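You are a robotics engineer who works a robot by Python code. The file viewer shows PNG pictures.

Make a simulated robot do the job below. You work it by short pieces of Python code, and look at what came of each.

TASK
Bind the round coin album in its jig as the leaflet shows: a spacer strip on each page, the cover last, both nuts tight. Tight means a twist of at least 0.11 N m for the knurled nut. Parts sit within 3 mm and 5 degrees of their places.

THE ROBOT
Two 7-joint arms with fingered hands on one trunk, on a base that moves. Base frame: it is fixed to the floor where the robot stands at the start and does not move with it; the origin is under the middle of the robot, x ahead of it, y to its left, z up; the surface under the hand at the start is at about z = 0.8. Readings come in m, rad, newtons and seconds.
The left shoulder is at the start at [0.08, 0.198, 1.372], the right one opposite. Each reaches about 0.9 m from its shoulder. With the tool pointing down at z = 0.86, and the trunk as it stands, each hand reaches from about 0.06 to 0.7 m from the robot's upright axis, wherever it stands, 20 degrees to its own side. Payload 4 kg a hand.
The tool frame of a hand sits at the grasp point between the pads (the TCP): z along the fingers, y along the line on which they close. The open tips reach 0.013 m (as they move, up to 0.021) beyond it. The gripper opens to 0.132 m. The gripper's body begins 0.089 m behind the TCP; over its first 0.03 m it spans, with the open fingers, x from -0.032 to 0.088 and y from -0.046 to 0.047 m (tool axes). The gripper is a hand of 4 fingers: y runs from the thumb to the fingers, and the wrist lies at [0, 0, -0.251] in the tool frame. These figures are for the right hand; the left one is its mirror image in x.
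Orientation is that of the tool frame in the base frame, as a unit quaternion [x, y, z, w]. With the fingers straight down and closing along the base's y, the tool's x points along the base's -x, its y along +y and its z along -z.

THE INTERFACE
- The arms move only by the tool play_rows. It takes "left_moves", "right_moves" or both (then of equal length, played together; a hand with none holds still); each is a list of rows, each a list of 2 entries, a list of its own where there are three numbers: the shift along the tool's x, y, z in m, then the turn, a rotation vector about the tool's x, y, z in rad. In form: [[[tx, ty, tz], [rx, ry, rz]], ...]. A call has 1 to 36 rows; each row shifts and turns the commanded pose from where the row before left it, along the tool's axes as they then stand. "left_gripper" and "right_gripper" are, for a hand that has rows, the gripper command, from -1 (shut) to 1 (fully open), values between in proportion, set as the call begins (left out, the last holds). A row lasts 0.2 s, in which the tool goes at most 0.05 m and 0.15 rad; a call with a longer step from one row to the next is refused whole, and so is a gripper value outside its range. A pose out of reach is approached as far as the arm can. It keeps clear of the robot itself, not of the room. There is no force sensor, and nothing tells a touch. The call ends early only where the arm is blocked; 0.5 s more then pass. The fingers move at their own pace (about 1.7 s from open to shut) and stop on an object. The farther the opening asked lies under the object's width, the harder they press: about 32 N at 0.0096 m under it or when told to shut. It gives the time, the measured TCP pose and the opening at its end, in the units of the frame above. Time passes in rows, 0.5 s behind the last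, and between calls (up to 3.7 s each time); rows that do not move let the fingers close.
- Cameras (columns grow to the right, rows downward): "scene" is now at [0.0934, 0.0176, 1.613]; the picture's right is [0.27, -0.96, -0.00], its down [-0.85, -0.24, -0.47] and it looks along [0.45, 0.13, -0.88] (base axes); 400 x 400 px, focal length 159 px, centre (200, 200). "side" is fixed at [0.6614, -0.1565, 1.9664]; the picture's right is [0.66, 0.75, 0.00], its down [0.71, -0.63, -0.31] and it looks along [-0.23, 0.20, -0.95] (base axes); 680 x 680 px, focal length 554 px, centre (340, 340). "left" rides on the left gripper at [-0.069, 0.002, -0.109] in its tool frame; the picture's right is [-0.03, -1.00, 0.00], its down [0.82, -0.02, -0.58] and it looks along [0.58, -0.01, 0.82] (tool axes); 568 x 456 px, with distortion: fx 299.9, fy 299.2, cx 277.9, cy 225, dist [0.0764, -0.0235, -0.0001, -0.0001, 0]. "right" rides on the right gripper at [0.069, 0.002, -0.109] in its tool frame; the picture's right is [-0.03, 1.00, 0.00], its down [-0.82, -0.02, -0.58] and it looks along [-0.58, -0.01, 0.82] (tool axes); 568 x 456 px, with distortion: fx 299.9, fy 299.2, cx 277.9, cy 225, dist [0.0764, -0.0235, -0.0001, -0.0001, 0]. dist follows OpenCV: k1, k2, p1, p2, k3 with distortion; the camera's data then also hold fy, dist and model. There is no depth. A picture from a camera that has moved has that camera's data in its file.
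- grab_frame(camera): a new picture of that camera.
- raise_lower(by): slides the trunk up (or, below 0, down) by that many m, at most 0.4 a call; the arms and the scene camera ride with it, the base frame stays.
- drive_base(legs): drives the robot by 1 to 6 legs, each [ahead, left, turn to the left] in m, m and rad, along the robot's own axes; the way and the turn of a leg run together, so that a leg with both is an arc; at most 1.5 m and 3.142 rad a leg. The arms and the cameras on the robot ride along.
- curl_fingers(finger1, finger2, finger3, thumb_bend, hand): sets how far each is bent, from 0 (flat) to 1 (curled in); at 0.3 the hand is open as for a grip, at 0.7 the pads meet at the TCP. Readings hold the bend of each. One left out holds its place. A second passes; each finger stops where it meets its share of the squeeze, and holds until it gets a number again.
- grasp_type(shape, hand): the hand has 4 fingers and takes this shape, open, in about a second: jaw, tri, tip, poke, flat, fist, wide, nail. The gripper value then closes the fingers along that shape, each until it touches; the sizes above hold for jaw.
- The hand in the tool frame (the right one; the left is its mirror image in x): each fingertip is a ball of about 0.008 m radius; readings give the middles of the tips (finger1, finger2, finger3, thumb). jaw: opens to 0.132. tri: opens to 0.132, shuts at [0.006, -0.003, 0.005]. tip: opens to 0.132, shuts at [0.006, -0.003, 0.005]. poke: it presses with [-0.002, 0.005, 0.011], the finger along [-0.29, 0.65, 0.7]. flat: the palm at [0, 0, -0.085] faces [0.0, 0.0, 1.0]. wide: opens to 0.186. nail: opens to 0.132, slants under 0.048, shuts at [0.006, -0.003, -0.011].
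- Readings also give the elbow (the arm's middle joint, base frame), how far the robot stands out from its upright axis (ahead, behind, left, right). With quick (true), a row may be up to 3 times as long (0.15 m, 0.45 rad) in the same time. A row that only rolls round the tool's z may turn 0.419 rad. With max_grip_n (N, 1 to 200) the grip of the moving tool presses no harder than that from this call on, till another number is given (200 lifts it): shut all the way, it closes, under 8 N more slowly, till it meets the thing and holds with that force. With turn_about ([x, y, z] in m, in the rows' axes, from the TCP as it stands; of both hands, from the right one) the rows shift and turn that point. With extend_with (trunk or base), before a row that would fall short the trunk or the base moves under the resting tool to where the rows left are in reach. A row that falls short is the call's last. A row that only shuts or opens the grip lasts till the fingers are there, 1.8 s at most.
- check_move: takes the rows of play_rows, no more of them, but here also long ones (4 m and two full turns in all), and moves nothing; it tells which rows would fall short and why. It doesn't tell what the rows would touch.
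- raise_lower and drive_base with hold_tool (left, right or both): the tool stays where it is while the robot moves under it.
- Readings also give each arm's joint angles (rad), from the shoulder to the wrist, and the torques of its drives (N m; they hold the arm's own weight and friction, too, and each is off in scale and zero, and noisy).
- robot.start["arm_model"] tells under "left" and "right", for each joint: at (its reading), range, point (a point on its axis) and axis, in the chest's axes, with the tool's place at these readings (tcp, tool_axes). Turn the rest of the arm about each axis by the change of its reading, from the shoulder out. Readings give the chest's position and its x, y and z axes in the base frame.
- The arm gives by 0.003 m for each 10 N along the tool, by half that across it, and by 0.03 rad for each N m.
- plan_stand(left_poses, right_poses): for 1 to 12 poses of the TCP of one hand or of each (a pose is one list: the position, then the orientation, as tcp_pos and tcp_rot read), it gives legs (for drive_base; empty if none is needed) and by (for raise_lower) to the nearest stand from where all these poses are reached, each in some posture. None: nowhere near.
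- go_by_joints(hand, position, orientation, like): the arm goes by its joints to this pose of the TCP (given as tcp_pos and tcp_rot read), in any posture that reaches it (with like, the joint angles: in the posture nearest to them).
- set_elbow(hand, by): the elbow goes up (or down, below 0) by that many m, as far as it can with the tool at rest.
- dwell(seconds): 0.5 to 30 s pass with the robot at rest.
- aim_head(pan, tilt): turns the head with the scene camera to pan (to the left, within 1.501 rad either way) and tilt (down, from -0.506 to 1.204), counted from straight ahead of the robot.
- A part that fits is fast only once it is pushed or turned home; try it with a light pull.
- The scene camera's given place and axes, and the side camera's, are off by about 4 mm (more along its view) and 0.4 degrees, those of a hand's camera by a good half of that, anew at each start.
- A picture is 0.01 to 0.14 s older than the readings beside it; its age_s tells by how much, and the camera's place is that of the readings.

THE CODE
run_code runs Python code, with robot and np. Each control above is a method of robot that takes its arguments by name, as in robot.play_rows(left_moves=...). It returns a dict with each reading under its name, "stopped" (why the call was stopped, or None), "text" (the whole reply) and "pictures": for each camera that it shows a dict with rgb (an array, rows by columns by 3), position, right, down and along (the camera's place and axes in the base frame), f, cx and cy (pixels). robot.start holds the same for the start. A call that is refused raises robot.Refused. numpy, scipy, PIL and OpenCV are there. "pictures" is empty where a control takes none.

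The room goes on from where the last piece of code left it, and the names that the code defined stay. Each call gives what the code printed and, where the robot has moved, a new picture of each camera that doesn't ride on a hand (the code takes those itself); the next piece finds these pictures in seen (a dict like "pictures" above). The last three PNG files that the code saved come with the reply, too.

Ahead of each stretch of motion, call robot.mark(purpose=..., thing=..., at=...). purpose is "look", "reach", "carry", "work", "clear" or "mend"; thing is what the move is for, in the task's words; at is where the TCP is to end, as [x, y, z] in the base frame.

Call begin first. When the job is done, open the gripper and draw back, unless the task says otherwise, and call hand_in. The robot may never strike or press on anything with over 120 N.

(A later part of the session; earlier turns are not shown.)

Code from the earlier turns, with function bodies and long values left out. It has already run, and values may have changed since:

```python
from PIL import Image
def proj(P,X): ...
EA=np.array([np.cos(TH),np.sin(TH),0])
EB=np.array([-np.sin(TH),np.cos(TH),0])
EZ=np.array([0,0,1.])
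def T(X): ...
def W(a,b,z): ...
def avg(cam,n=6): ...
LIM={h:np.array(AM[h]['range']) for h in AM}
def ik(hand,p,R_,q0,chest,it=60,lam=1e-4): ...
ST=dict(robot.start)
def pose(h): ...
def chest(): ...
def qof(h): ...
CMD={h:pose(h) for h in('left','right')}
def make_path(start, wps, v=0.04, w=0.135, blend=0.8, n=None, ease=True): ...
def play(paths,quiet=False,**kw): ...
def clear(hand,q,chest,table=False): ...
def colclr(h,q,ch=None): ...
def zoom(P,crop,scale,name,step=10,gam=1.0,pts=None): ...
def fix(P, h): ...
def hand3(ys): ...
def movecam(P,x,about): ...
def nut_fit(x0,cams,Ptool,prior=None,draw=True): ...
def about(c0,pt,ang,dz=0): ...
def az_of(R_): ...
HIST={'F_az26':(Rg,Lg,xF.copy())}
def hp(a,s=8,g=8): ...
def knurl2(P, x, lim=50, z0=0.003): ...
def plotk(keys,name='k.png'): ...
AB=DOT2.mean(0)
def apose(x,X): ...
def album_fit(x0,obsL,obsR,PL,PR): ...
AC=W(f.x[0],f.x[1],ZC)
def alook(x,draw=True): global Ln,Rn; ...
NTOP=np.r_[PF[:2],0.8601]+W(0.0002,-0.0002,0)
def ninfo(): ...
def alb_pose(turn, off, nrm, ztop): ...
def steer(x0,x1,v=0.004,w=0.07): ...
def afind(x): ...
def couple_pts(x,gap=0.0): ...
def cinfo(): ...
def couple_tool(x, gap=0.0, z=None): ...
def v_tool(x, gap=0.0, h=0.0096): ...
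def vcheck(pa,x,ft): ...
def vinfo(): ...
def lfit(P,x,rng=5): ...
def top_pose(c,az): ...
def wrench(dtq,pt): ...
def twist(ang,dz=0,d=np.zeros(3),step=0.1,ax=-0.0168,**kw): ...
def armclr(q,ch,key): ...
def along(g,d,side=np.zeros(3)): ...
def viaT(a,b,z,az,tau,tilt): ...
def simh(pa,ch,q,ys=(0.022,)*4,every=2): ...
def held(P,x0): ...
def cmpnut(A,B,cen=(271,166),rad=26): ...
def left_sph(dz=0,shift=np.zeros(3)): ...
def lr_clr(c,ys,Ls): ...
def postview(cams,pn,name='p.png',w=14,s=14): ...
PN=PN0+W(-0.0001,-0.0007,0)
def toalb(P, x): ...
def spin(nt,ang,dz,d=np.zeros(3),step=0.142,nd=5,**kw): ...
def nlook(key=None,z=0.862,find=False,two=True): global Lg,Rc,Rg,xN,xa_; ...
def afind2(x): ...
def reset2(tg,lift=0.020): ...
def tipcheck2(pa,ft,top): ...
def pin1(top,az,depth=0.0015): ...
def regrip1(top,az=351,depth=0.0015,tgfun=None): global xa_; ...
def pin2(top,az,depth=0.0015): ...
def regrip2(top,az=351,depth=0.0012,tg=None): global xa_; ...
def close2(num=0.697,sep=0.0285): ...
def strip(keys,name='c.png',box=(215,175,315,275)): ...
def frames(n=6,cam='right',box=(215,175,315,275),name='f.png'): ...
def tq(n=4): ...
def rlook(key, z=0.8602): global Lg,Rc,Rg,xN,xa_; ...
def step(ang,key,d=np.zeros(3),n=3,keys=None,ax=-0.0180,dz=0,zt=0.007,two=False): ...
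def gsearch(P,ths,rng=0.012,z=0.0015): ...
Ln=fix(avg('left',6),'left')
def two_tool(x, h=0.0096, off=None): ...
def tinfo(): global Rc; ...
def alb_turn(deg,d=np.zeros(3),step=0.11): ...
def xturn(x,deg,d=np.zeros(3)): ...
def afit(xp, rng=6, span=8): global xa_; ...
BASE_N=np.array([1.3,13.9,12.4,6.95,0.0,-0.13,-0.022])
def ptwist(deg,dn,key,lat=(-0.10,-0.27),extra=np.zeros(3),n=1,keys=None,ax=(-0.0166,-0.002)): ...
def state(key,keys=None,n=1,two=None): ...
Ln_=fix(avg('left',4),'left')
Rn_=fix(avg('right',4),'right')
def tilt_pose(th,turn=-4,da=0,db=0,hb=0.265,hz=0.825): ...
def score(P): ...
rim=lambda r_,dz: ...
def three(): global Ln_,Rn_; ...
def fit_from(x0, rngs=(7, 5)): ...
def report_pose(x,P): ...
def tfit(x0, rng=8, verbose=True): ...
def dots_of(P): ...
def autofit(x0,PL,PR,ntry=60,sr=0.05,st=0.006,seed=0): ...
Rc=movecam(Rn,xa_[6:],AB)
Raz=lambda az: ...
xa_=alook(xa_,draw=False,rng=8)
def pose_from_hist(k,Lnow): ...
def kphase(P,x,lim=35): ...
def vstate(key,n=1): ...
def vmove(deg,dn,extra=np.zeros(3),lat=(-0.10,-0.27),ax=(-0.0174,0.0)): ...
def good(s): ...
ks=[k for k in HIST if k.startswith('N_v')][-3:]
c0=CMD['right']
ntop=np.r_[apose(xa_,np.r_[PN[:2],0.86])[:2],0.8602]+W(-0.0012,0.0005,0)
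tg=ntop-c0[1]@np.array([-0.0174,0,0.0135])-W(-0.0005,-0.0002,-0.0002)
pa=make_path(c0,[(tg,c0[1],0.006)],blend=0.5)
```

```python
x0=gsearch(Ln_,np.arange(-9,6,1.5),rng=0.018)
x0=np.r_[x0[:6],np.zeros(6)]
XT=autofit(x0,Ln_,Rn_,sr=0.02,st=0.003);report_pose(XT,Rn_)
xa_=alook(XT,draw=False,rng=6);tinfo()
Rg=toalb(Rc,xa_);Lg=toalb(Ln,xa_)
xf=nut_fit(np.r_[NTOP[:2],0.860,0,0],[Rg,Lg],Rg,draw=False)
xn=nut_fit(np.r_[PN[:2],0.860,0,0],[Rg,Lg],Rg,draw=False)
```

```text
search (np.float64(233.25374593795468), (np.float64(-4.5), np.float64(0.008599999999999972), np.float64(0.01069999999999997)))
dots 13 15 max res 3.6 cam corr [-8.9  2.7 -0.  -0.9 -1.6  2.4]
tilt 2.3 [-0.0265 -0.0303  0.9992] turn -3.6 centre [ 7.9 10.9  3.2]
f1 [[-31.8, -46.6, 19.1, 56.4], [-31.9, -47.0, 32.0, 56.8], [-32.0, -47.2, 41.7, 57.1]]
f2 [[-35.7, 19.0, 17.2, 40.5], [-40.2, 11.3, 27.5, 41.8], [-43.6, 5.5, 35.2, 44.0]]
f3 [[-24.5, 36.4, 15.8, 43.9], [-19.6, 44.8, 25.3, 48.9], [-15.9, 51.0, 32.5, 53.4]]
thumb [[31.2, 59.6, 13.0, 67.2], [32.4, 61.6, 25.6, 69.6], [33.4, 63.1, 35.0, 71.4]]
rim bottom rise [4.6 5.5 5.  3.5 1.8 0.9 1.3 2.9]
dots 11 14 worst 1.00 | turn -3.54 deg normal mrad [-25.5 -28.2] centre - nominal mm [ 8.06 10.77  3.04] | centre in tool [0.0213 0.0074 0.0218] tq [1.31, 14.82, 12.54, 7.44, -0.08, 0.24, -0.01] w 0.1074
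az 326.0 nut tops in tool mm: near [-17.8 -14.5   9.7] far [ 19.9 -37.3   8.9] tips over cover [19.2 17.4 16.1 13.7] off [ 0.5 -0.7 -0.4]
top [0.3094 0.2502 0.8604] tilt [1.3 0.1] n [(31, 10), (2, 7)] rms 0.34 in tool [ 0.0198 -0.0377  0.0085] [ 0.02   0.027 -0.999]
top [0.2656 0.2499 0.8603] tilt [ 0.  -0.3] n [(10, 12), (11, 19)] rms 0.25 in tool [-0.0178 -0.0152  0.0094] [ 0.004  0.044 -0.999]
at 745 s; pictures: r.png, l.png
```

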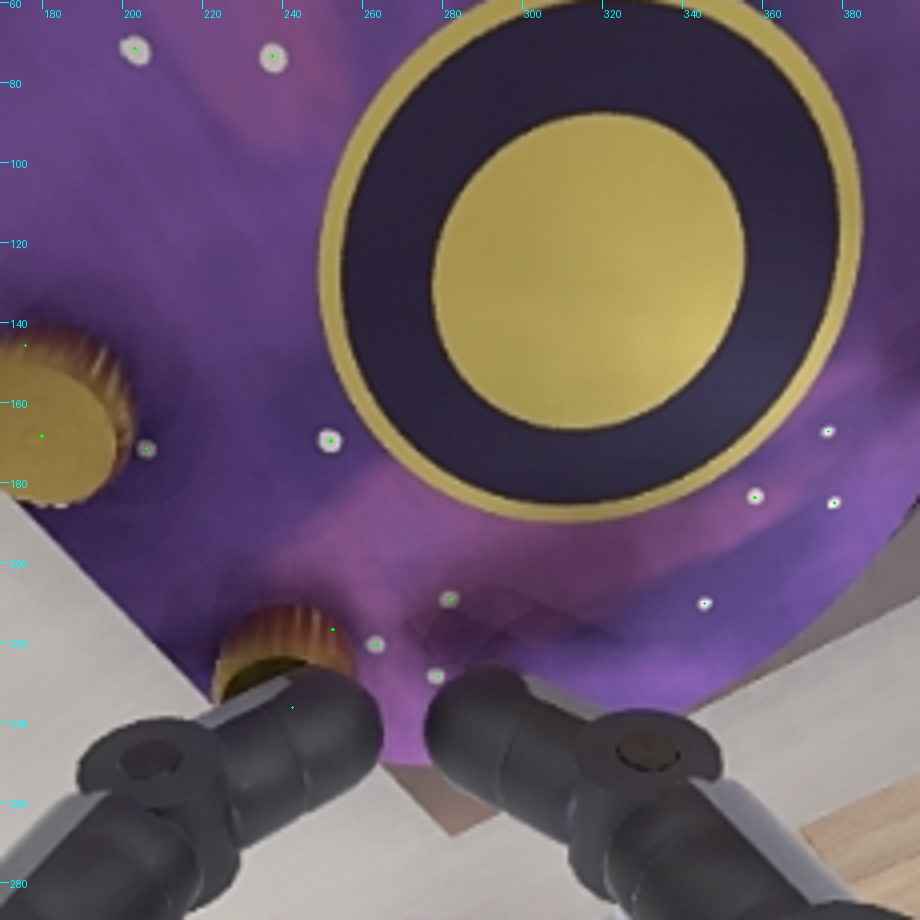

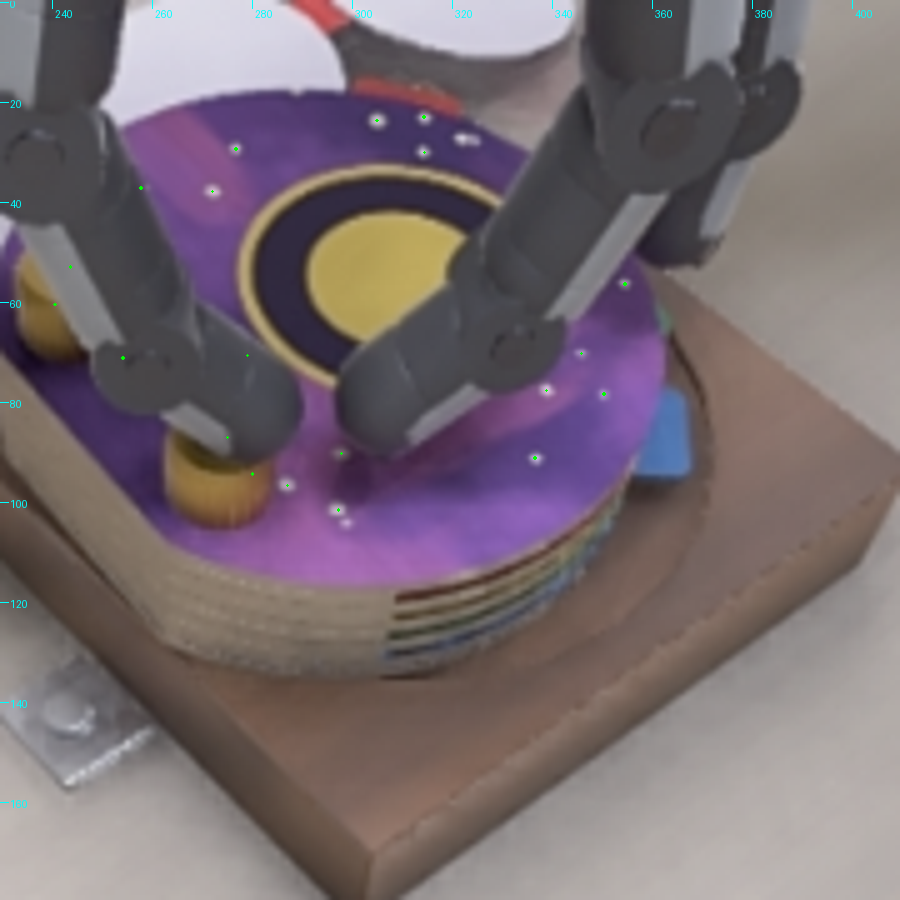

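```python
Lq=fix(avg('left',8),'left');Rq=movecam(fix(avg('right',8),'right'),xa_[6:],AB)
ft=np.array(ST['right_fingertips']);X=Rq['toolp']+ft@Rq['toolR'].T
def ballout(P,c,r=0.008):
    d=c-P['position'];d/=np.linalg.norm(d);e1=np.cross(d,EZ);e1/=np.linalg.norm(e1);e2=np.cross(d,e1);t=np.linspace(0,2*np.pi,36,endpoint=False)
    return proj(P,c+r*(np.cos(t)[:,None]*e1+np.sin(t)[:,None]*e2))
t=np.linspace(0,2*np.pi,36,endpoint=False);ring_=apose(xa_,xn[:3]+0.008*(np.cos(t)[:,None]*EA+np.sin(t)[:,None]*EB))
zoom(Lq,(250,60,320,115),16,'l.png',gam=0.6,pts=np.vstack([ballout(Lq,X[1]),ballout(Lq,X[2]),proj(Lq,ring_)]))
zoom(Rq,(205,200,315,270),11,'r.png',gam=0.6,pts=np.vstack([ballout(Rq,X[1]),ballout(Rq,X[2]),proj(Rq,ring_)]))
```

```text
at 745 s; pictures: l.png, r.png
```

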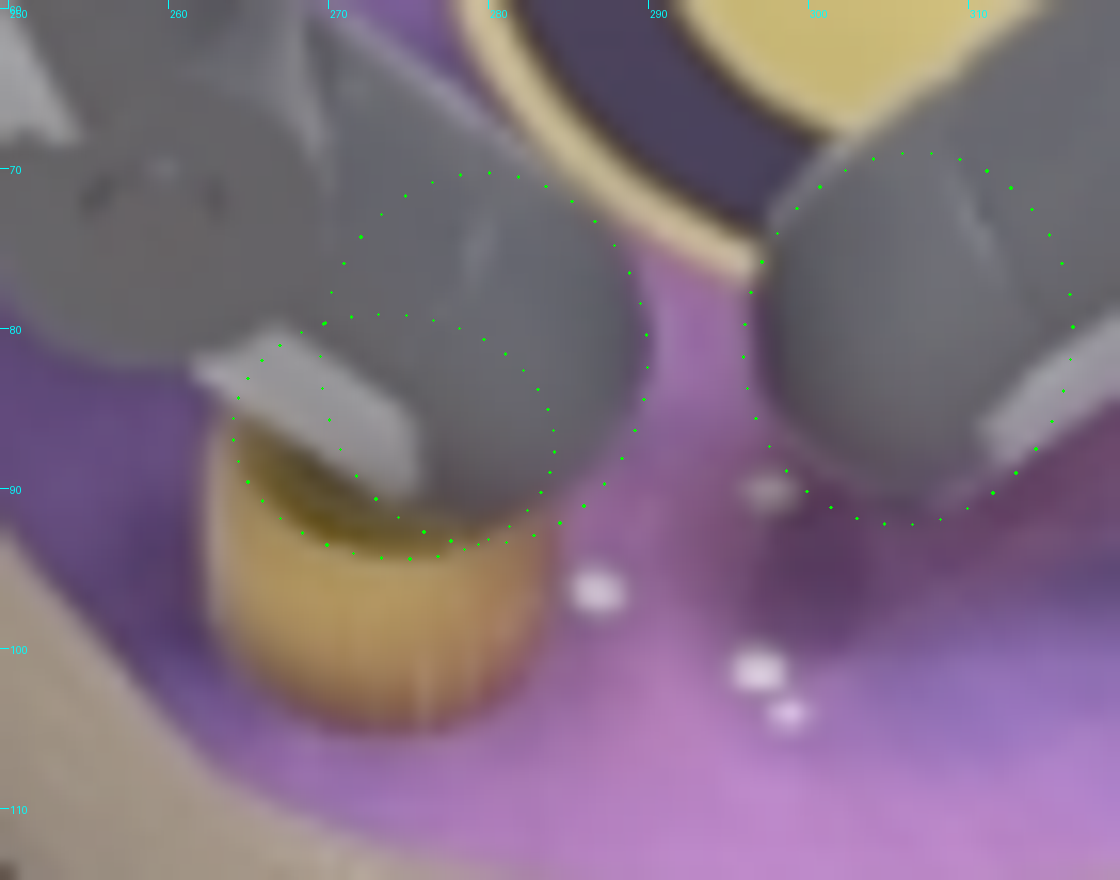

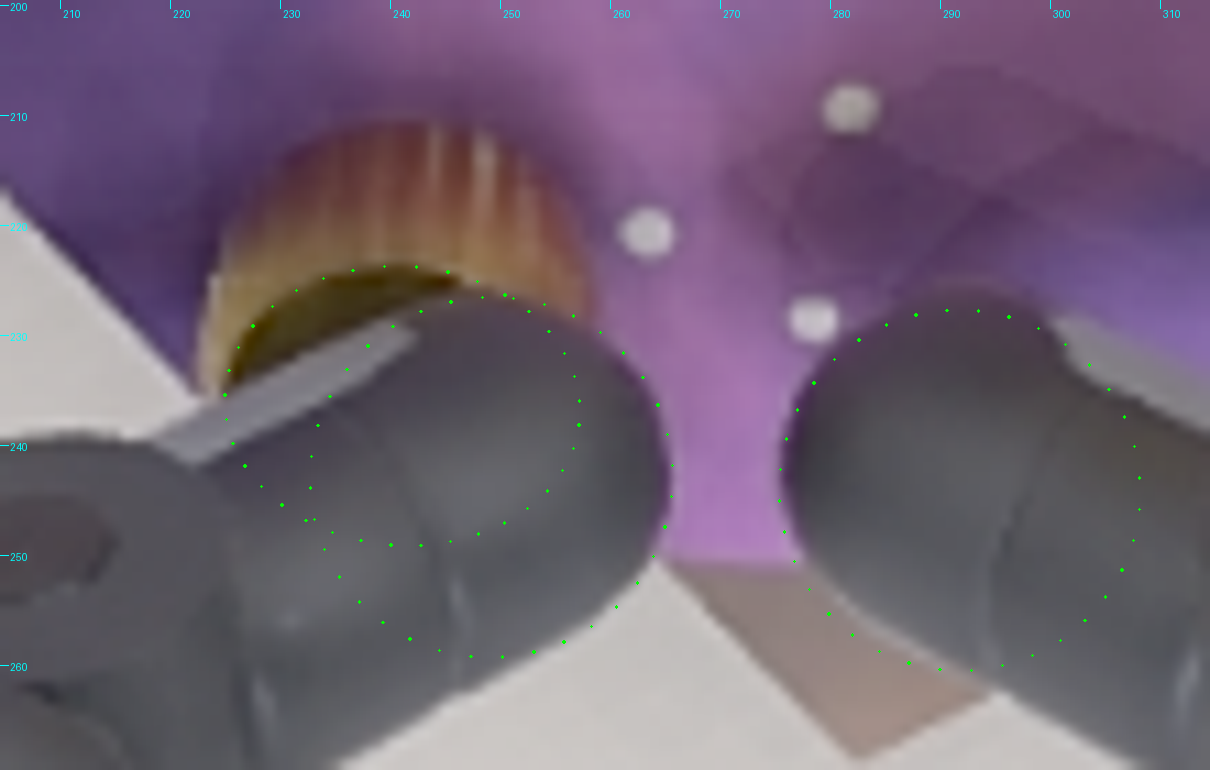

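```python
c0=CMD['right'];tg=c0[0]+W(-0.001,-0.0015,0.007)
robot.mark(purpose='mend',thing='second knurled nut',at=[float(v) for v in tg])
r=play({'right':make_path(c0,[(tg,c0[1],0.003)],blend=0.4)})
print(ST['right_bend'],np.round(1000*np.array(ST['right_fingertips']),1).tolist(),ST['right_joint torques'])
three();XT=autofit(xa_,Ln_,Rn_,sr=0.03,st=0.004);report_pose(XT,Rn_)
```

```text
left tab [0.1663 0.351  0.9265] err mm [-0.2  0.1  0.9] mrad [ 1. -3. -3.] w 0.1323 q [ 1.34 -0.71  1.54  0.64  2.68  2.88  1.33] clr (0.041, 'wallL', 31)
right tab [0.2828 0.2365 0.8797] err mm [ 2.2 -1.8 -1.2] mrad [6. 4. 9.] w 0.1074 q [-0.96  0.23  0.92  0.5   0.66 -2.01 -2.29] clr (0.123, 'table', 4)
t 747.5 chest [-0.0411 -0.0577  1.3426]
[0.36, 0.69, 0.66, 0.42] [[17.5, 64.5, 4.9], [-19.1, 9.8, 4.5], [-18.4, -15.3, 3.7], [18.2, -59.1, 5.5]] [1.15, 15.35, 13.38, 7.28, 0.01, -0.03, -0.01]
dots 13 11 max res 2.7 cam corr [-2.8  1.6 -2.9 -3.1 -0.7  1.6]
tilt 6.4 [-0.0505 -0.1003  0.9937] turn -6.9 centre [3.6 7.  7.3]
f1 [[-24.8, -42.2, 26.2, 49.0], [-24.9, -41.7, 39.1, 48.6], [-24.9, -41.4, 48.8, 48.3]]
f2 [[-32.4, 22.9, 20.3, 39.7], [-36.4, 15.6, 31.1, 39.6], [-39.4, 10.1, 39.2, 40.6]]
f3 [[-20.3, 44.9, 18.4, 49.2], [-16.1, 53.5, 27.8, 55.8], [-12.9, 59.9, 34.8, 61.3]]
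thumb [[32.2, 66.7, 12.7, 74.0], [33.4, 69.5, 25.1, 77.2], [34.3, 71.7, 34.4, 79.5]]
rim bottom rise [ 9.6 13.3 13.5 10.2  5.2  1.5  1.3  4.6]
at 748 s; pictures: scene, side, l.png, r.png, s.png
```

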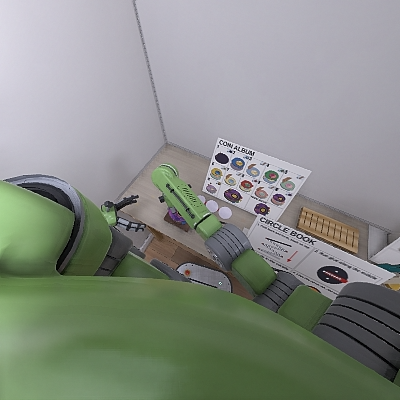

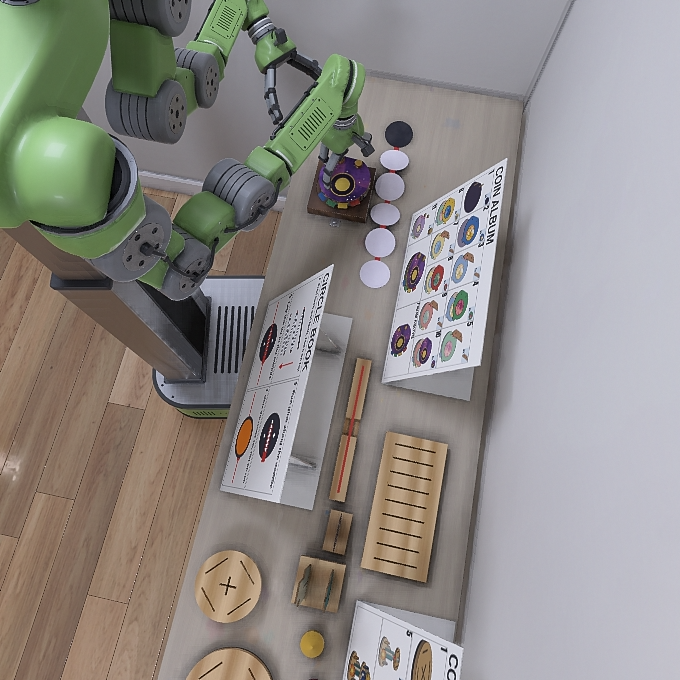

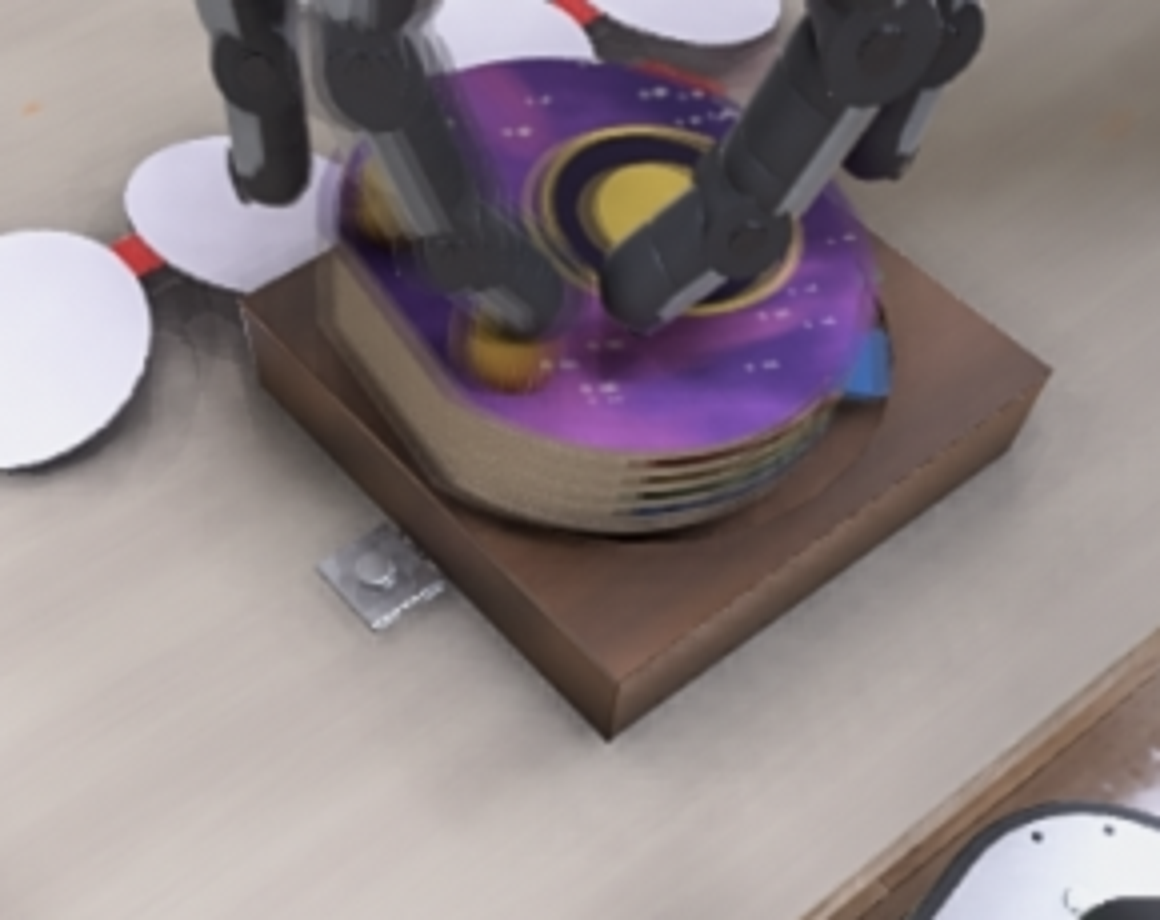

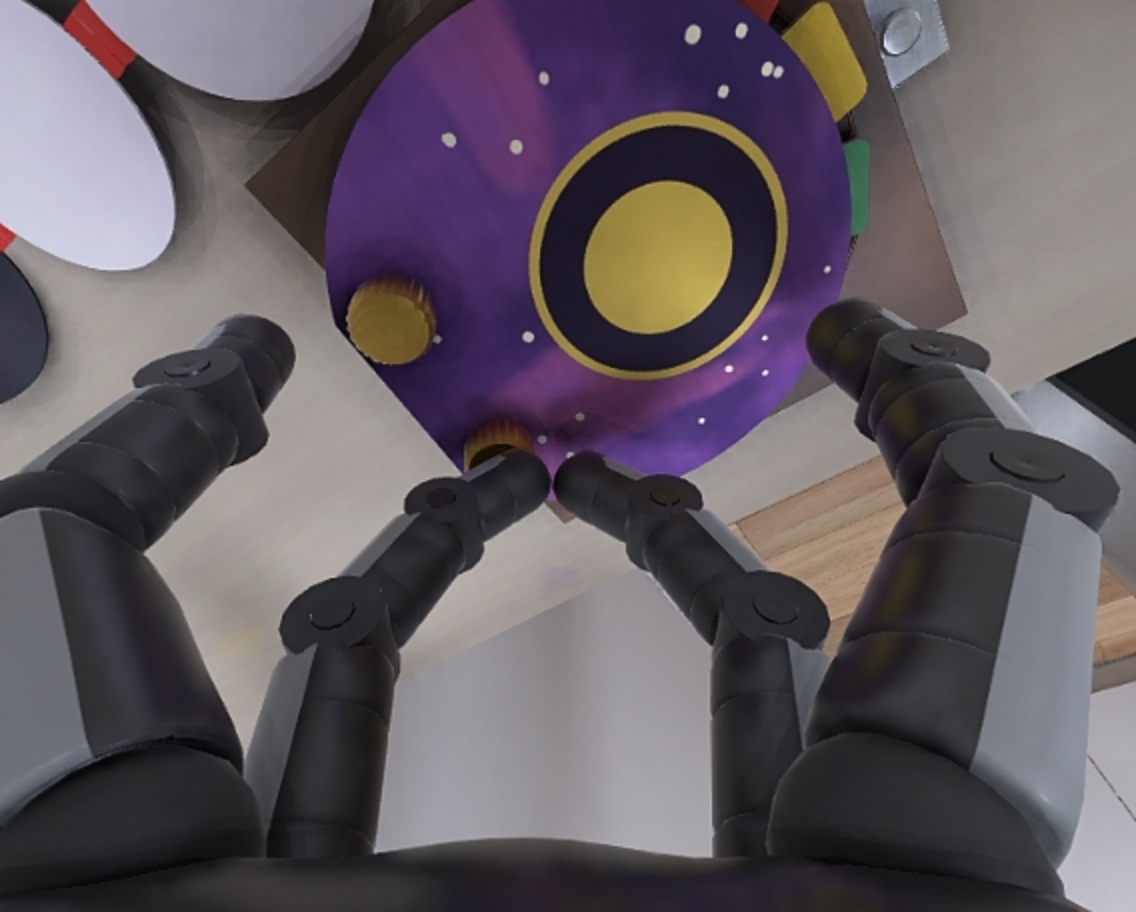

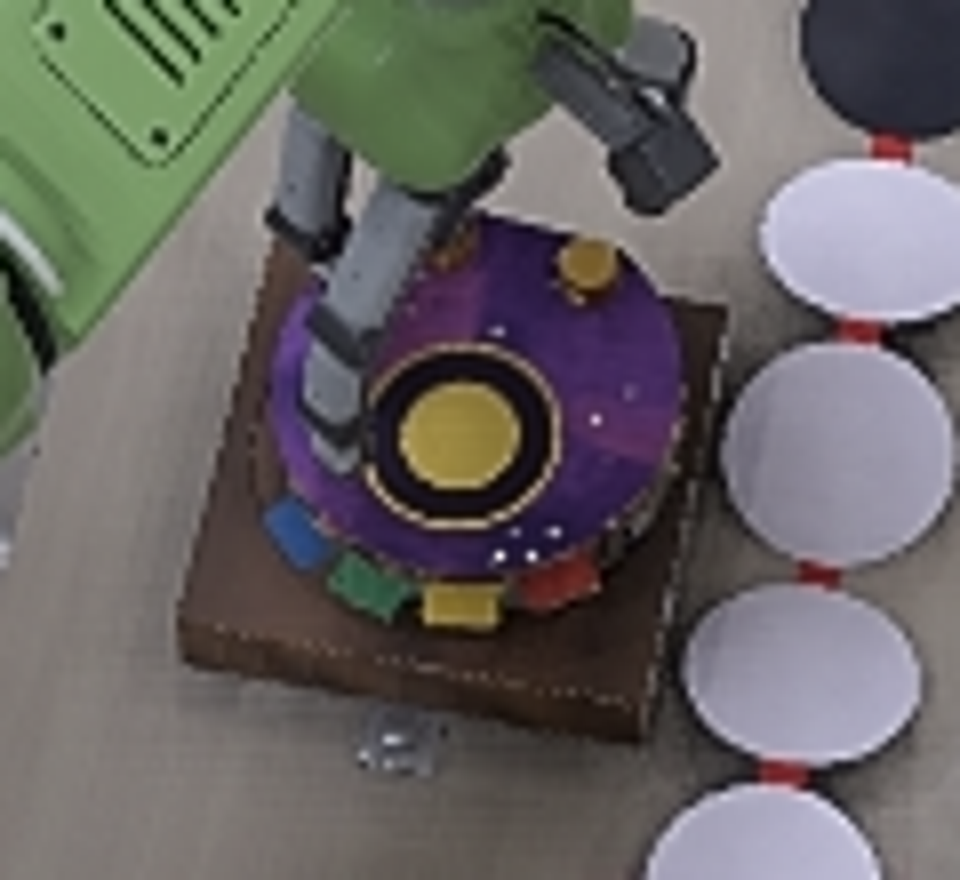

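```python
def both(x0,**kw):
    global XT,Rc
    three();XT=autofit(x0,Ln_,Rn_,**kw);report_pose(XT,Rn_);Rc=movecam(Rn_,XT[6:],AB);nt=apose(XT,np.r_[PN[:2],0.8602])
    print('near nut top',np.round(T(nt),4),'in tool',np.round(1000*(nt-Rc['toolp'])@Rc['toolR'],1),'real-CMD',np.round(1000*T(Rc['toolp']-CMD['right'][0]),1));return nt
nt=both(XT,sr=0.03,st=0.004)
```

```text
dots 13 16 max res 4.6 cam corr [-1.1 -0.3 -2.  -3.1 -1.4  1.2]
tilt 6.6 [-0.0525 -0.1016  0.9934] turn -6.8 centre [3.4 6.4 7.2]
f1 [[-25.1, -42.2, 25.9, 49.1], [-25.2, -41.7, 38.8, 48.7], [-25.2, -41.4, 48.5, 48.4]]
f2 [[-32.7, 22.9, 19.9, 39.9], [-36.7, 15.6, 30.7, 39.8], [-39.6, 10.1, 38.8, 40.9]]
f3 [[-20.6, 44.9, 18.1, 49.3], [-16.3, 53.5, 27.4, 55.9], [-13.1, 59.9, 34.4, 61.4]]
thumb [[31.9, 66.6, 12.4, 73.9], [33.2, 69.5, 24.8, 77.0], [34.1, 71.7, 34.1, 79.4]]
rim bottom rise [ 9.7 13.4 13.6 10.1  5.1  1.4  1.2  4.7]
near nut top [0.2727 0.2567 0.8707] in tool [-17.5 -10.1  11. ] real-CMD [0.8 0.2 0.7]
at 748 s; pictures: l.png, r.png, s.png
```

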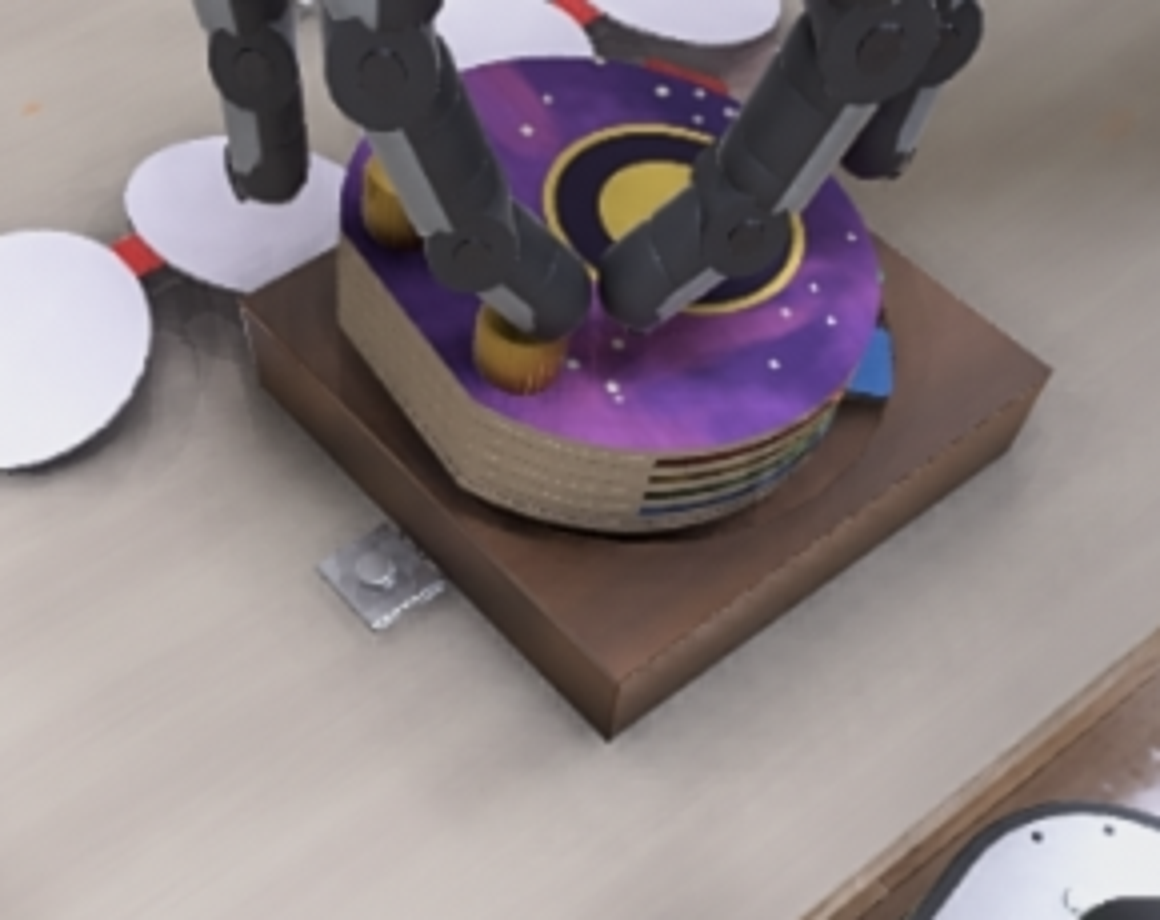

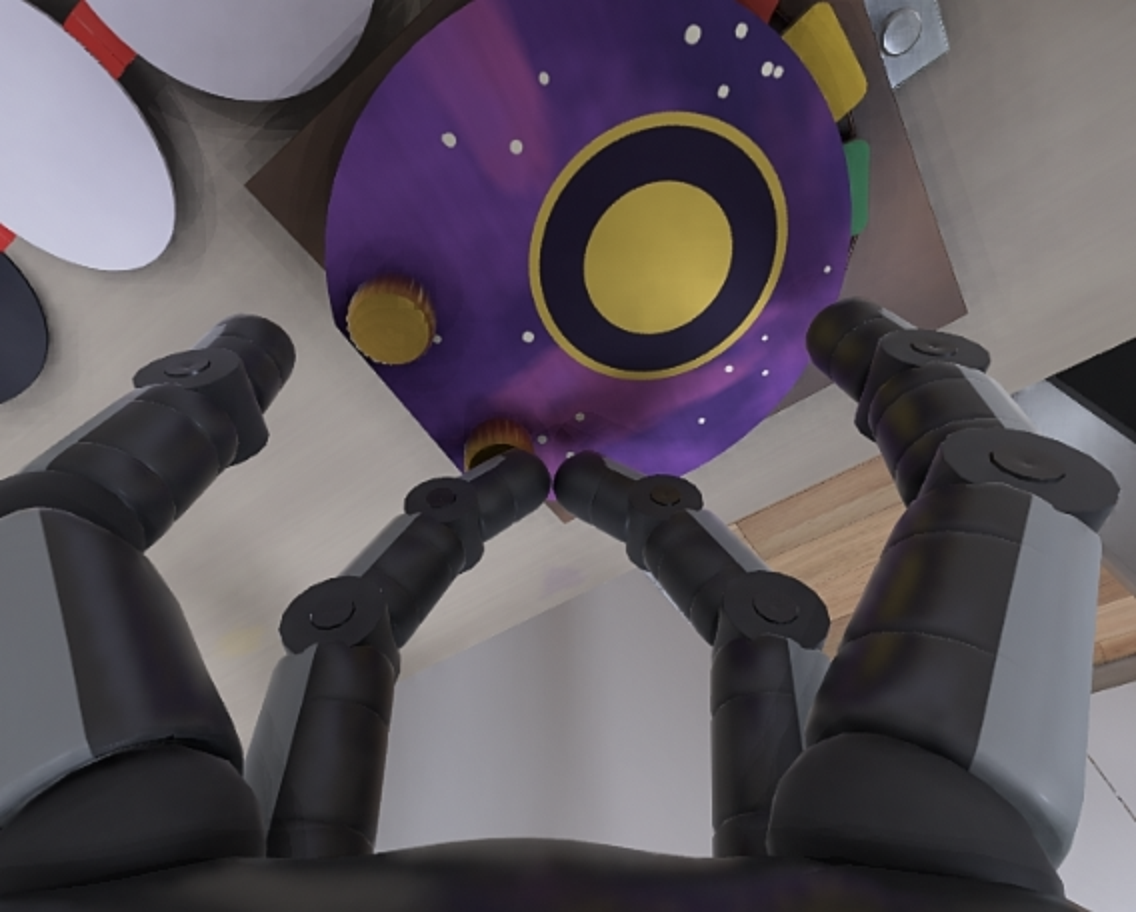

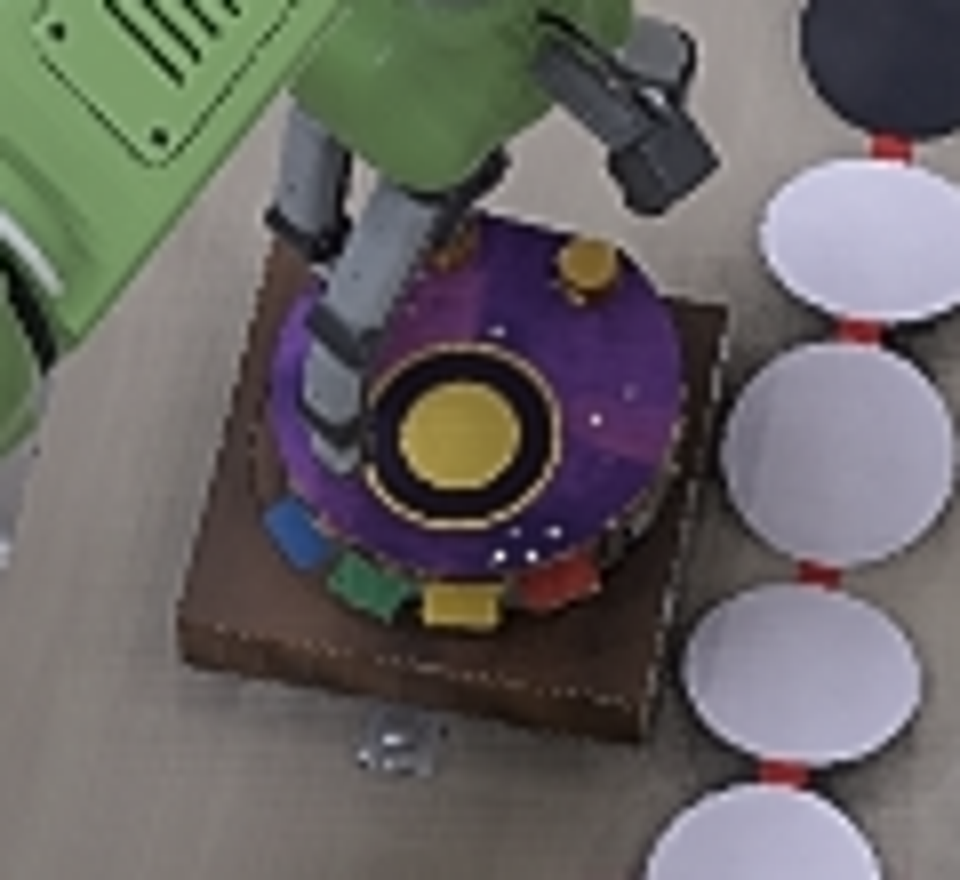

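```python
c0=CMD['right'];tg=c0[0]+W(-0.0066,-0.0069,-0.0125)
pa=make_path(c0,[(c0[0]+W(-0.0064,-0.0066,-0.0065),c0[1],0.0025),(tg,c0[1],0.002)],blend=0.6)
robot.mark(purpose='mend',thing='album in its jig',at=[float(v) for v in tg])
r=play({'right':pa})
print(ST['right_bend'],np.round(1000*np.array(ST['right_fingertips']),1).tolist(),ST['right_joint torques'])
p,R_=pose('right');w_=wrench(np.array(ST['right_joint torques'])-BASE_N,p+R_@np.array([-0.018,-0.01,0.011]))
nt=both(np.r_[alb_pose(-3,(0,0),(0,0),0.8605)[:6],np.zeros(6)],sr=0.03,st=0.004)
```

```text
left tab [0.1674 0.3515 0.9266] err mm [0.9 0.6 1. ] mrad [ 1. -3. -3.] w 0.1323 q [ 1.34 -0.71  1.54  0.64  2.68  2.88  1.33] clr (0.041, 'wallL', 31)
right tab [0.2763 0.2325 0.8706] err mm [2.3 1.1 2.2] mrad [10.  4. 11.] w 0.1085 q [-0.96  0.19  0.93  0.52  0.65 -2.   -2.29] clr (0.115, 'table', 4)
t 750.7 chest [-0.0419 -0.0571  1.3425]
[0.36, 0.68, 0.72, 0.42] [[17.5, 64.5, 4.9], [-17.7, 11.5, 5.2], [-17.5, -1.8, 5.1], [18.0, -60.0, 5.2]] [0.5, 10.02, 9.44, 5.25, 0.13, -0.51, -0.05]
hand presses with (a,b,z) N [-1.6 -1.7 -4.2] twist cw 0.017 resid [-0.36 -0.6  -0.18  0.28 -0.03 -0.    0.  ]
dots 8 13 max res 3.4 cam corr [-3.8 -3.8  4.8 -1.4 -3.2  0.8]
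tilt 1.6 [-0.0189 -0.0195  0.9996] turn 3.8 centre [ 1.1 -0.   1. ]
f1 [[-37.4, -38.8, 17.0, 53.9], [-37.9, -39.4, 29.9, 54.7], [-38.2, -39.8, 39.6, 55.2]]
f2 [[-33.1, 24.7, 15.7, 41.3], [-38.6, 17.5, 25.9, 42.4], [-42.7, 12.2, 33.5, 44.4]]
f3 [[-24.8, 35.1, 15.5, 43.0], [-18.7, 43.2, 25.0, 47.0], [-14.0, 49.2, 32.0, 51.2]]
thumb [[38.8, 59.6, 14.5, 71.1], [39.9, 61.1, 27.1, 73.0], [40.8, 62.3, 36.6, 74.4]]
rim bottom rise [ 2.2  2.6  2.   0.9 -0.2 -0.6 -0.1  1.1]
near nut top [0.2636 0.2475 0.8614] in tool [-18.   -6.6   9.2] real-CMD [0.8 0.5 2.3]
at 751 s; pictures: scene, side, l.png, r.png, s.png
```

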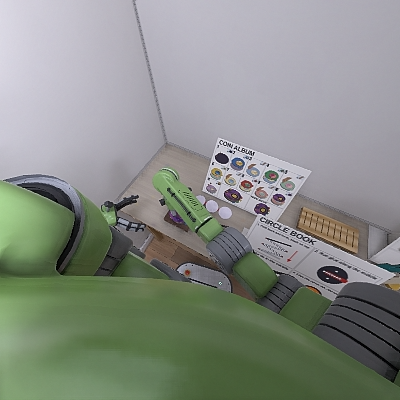

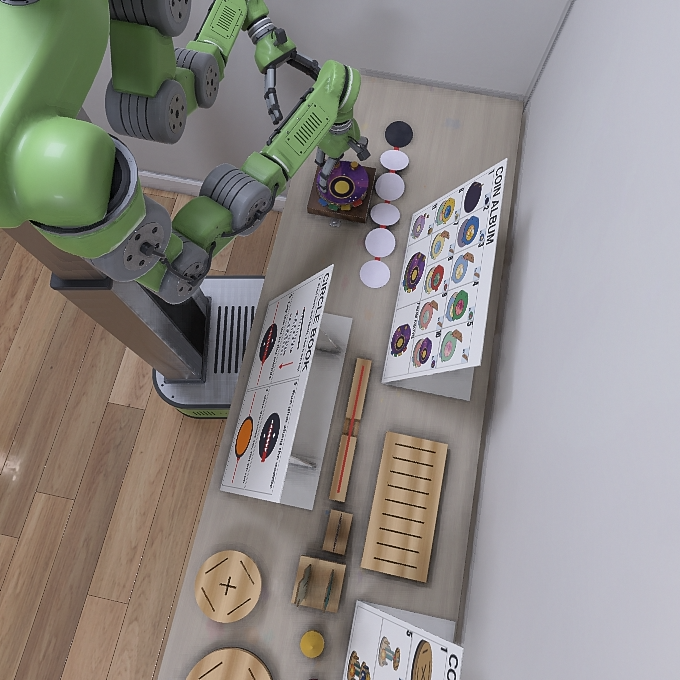

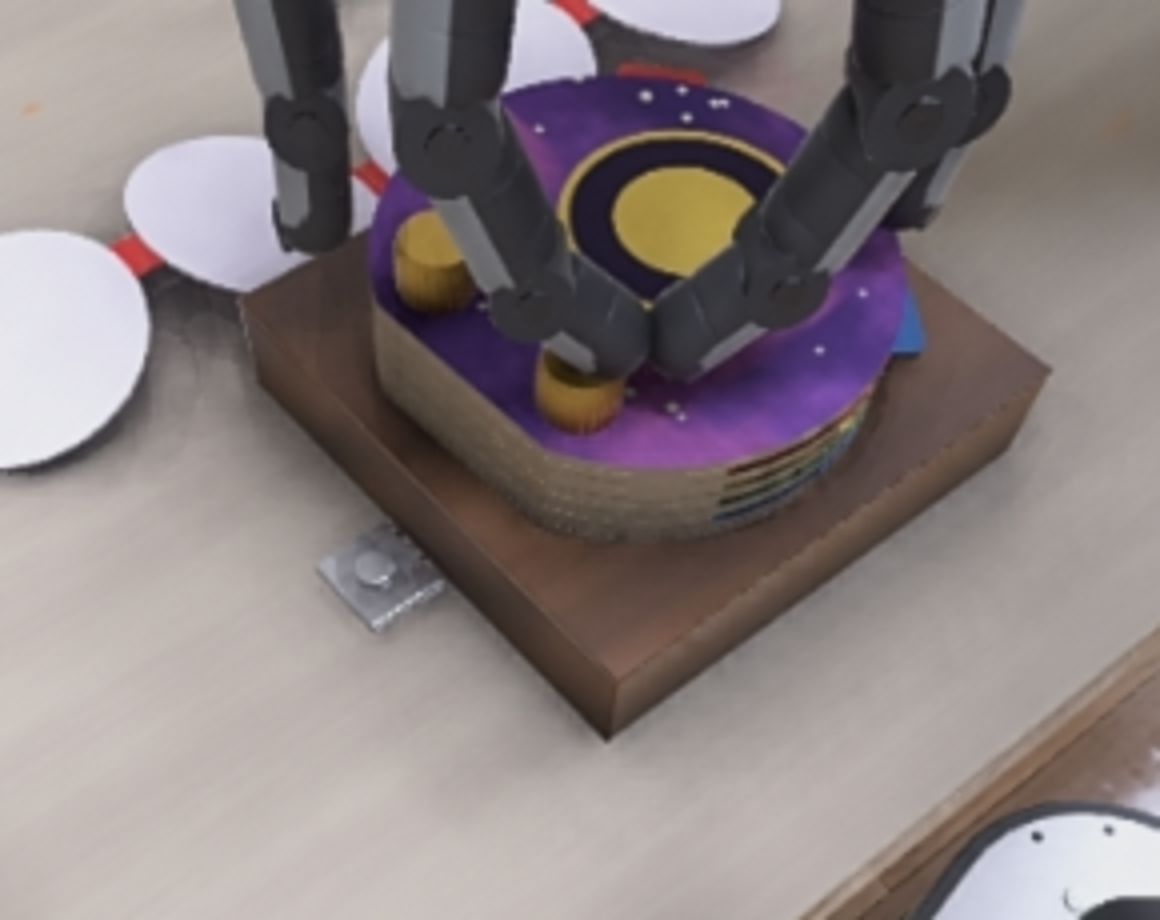

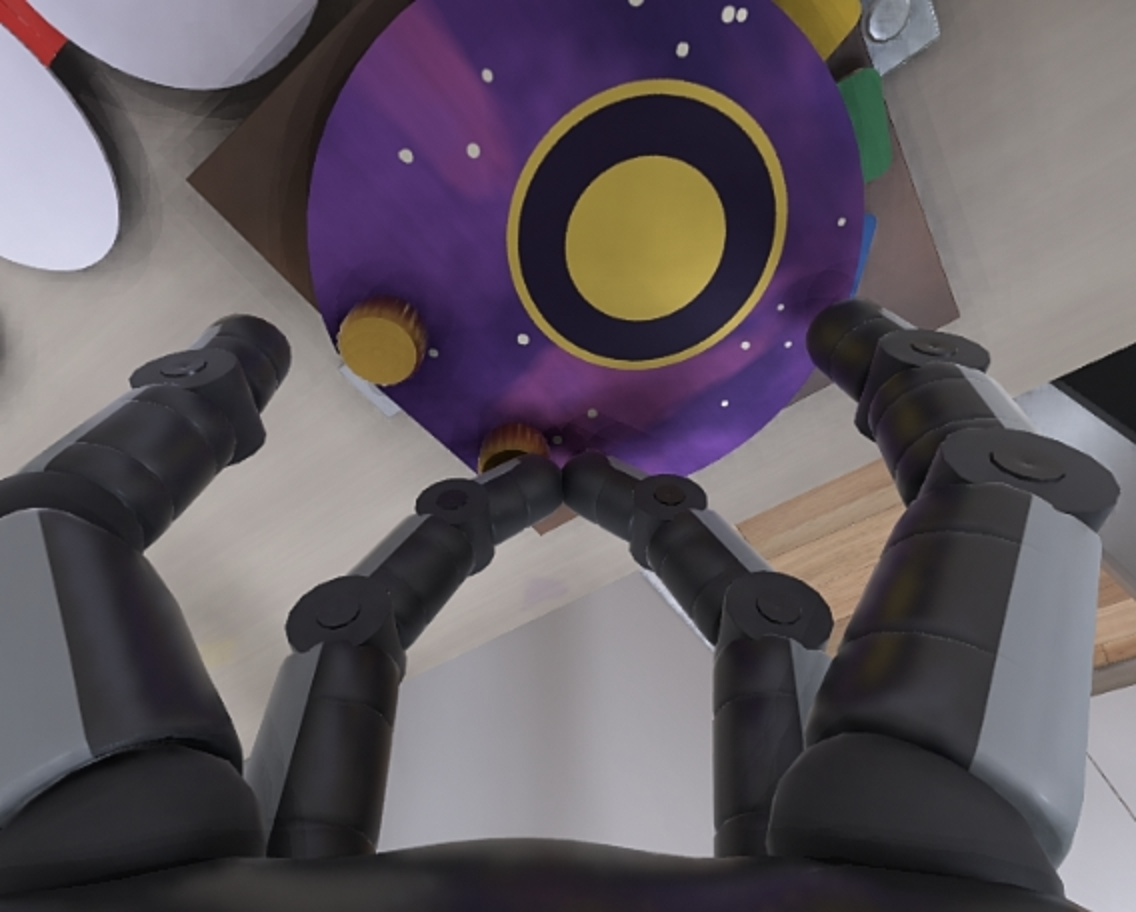

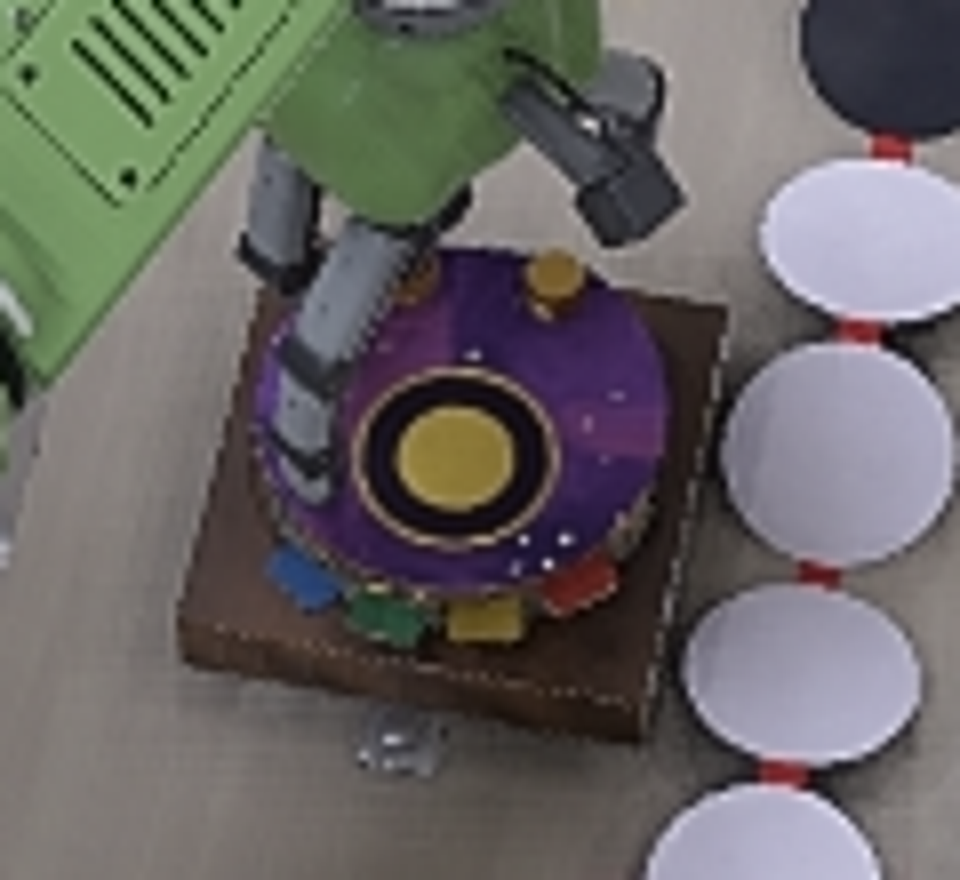

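```python
strip(['N_t1','N_t8','N_t9','N_t10','N_t12','N_t14','N_u12','N_u15'],box=(235,195,305,265))
im=Image.open('c.png');im.resize((1400,700)).save('c.png')
p,R_=pose('left');print(T(p),np.round(T(R_.T),3))
```

```text
[0.1674 0.3515 0.9266] [[-0.399  0.339 -0.852]
 [ 0.646  0.763  0.001]
 [ 0.651 -0.55  -0.523]]
at 751 s; pictures: c.png
```

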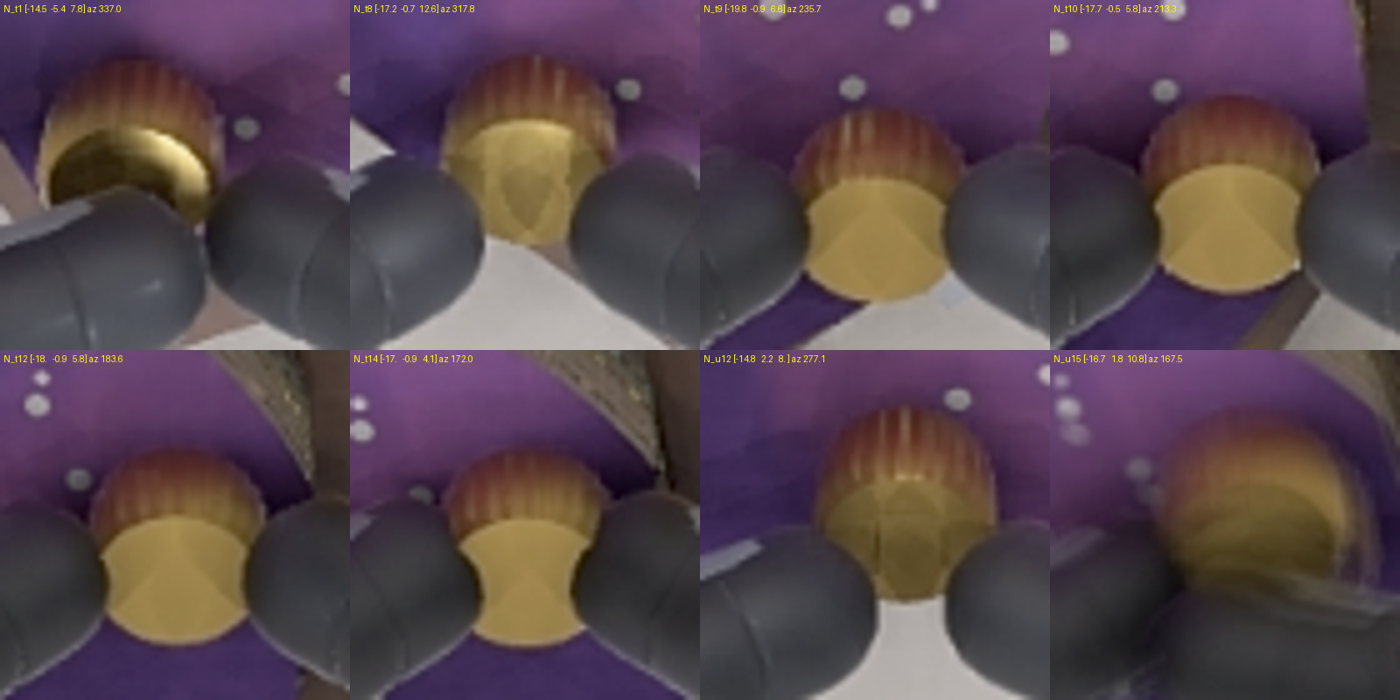

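```python
NW=apose(XT,np.r_[PN[:2],0.8602]);ZC_=0.8488+0.0008;AW=apose(XT,AC)
def left_pose2(c,psi,e):
    # c: middle between the two lower fingertips; psi: direction the hand comes from; e: its elevation
    u=np.cos(psi)*EA+np.sin(psi)*EB;z=-np.cos(e)*u-np.sin(e)*EZ;x=np.sin(e)*u-np.cos(e)*EZ;R_=np.column_stack([x,np.cross(z,x),z])
    return c-R_@np.array([0.018,0,0.005]),R_
def lsph(c,ys=(0.0075,)*4):
    Pn,rr=hand3(ys);return c[0]+(Pn*[-1,1,1])@c[1].T,rr
def rsph(az,ys):
    c=about((Rc['toolp'],Rc['toolR']),NW,np.radians(az_of(Rc['toolR'])-az));Pn,rr=hand3(ys);return c[0]+Pn@c[1].T,rr
def lever(c):
    d=(c-NW)[:2];L=np.linalg.norm(d);d/=L;q=(c-AW)[:2];b=q@d;t=-b+np.sqrt(b*b-q@q+0.058**2);return t/(t+L)
out=[]
for az in (326,340,351,362):
    Rs=rsph(az,(0.064,0.074,0.008,0.060))
    for psi in range(130,215,10):
        for e in (25,30,35,40,45):
            best=None
            for dr in (0.02,0.024,0.028,0.032,0.038):
                for th in range(210,300,10):
                    c=NW+W(dr*np.cos(np.radians(th)),dr*np.sin(np.radians(th)),0);c[2]=ZC_+0.007
                    if np.linalg.norm((c-AW)[:2])>0.046: continue
                    lv=lever(c)
                    if best and lv<=best[0]: continue
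                    lp=left_pose2(c,np.radians(psi),np.radians(e));Ls=lsph(lp)
                    D=np.linalg.norm(Rs[0][:,None]-Ls[0][None],axis=2)-Rs[1][:,None]-Ls[1][None]
                    dn=(np.hypot(np.maximum(np.linalg.norm((Ls[0]-NW)[:,:2],axis=1)-0.009,0),np.maximum(Ls[0][:,2]-NW[2],0))-Ls[1]).min()
                    tipc=D[48:56].min();D[48:56]+=0.005
                    if D.min()>0.009 and dn>0.004: best=(lv,az,psi,e,dr,th,D.min(),dn,lp)
            if best:
                q,er=ik('left',*best[-1],qof('left'),chest());out.append(best[:-1]+(er,clear('left',q,chest(),table=False),colclr('left',q),np.round(q,2)))
out.sort(key=lambda o:-(o[0]+0.004*o[3]))
for az in (326,340,351,362):
    for o in [o for o in out if o[1]==az and o[8]<1e-3][:7]: print('lever %.2f'%o[0],o[1:6],'clr %.3f nut %.3f ik %.4f'%o[6:9],o[9:])
print(LIM['left'],ST['left_joint torques'])
```

```text
[[-1.8675  1.8675]
 [-1.1519  2.1642]
 [-0.4538  1.6581]
 [ 0.0349  2.5656]
 [-2.8623  2.8623]
 [-2.8623  2.8623]
 [-3.002   3.002 ]] [0.46, 4.56, 11.57, 5.18, 0.69, 0.83, -0.04]
at 751 s; pictures: none, as the robot has not moved
```

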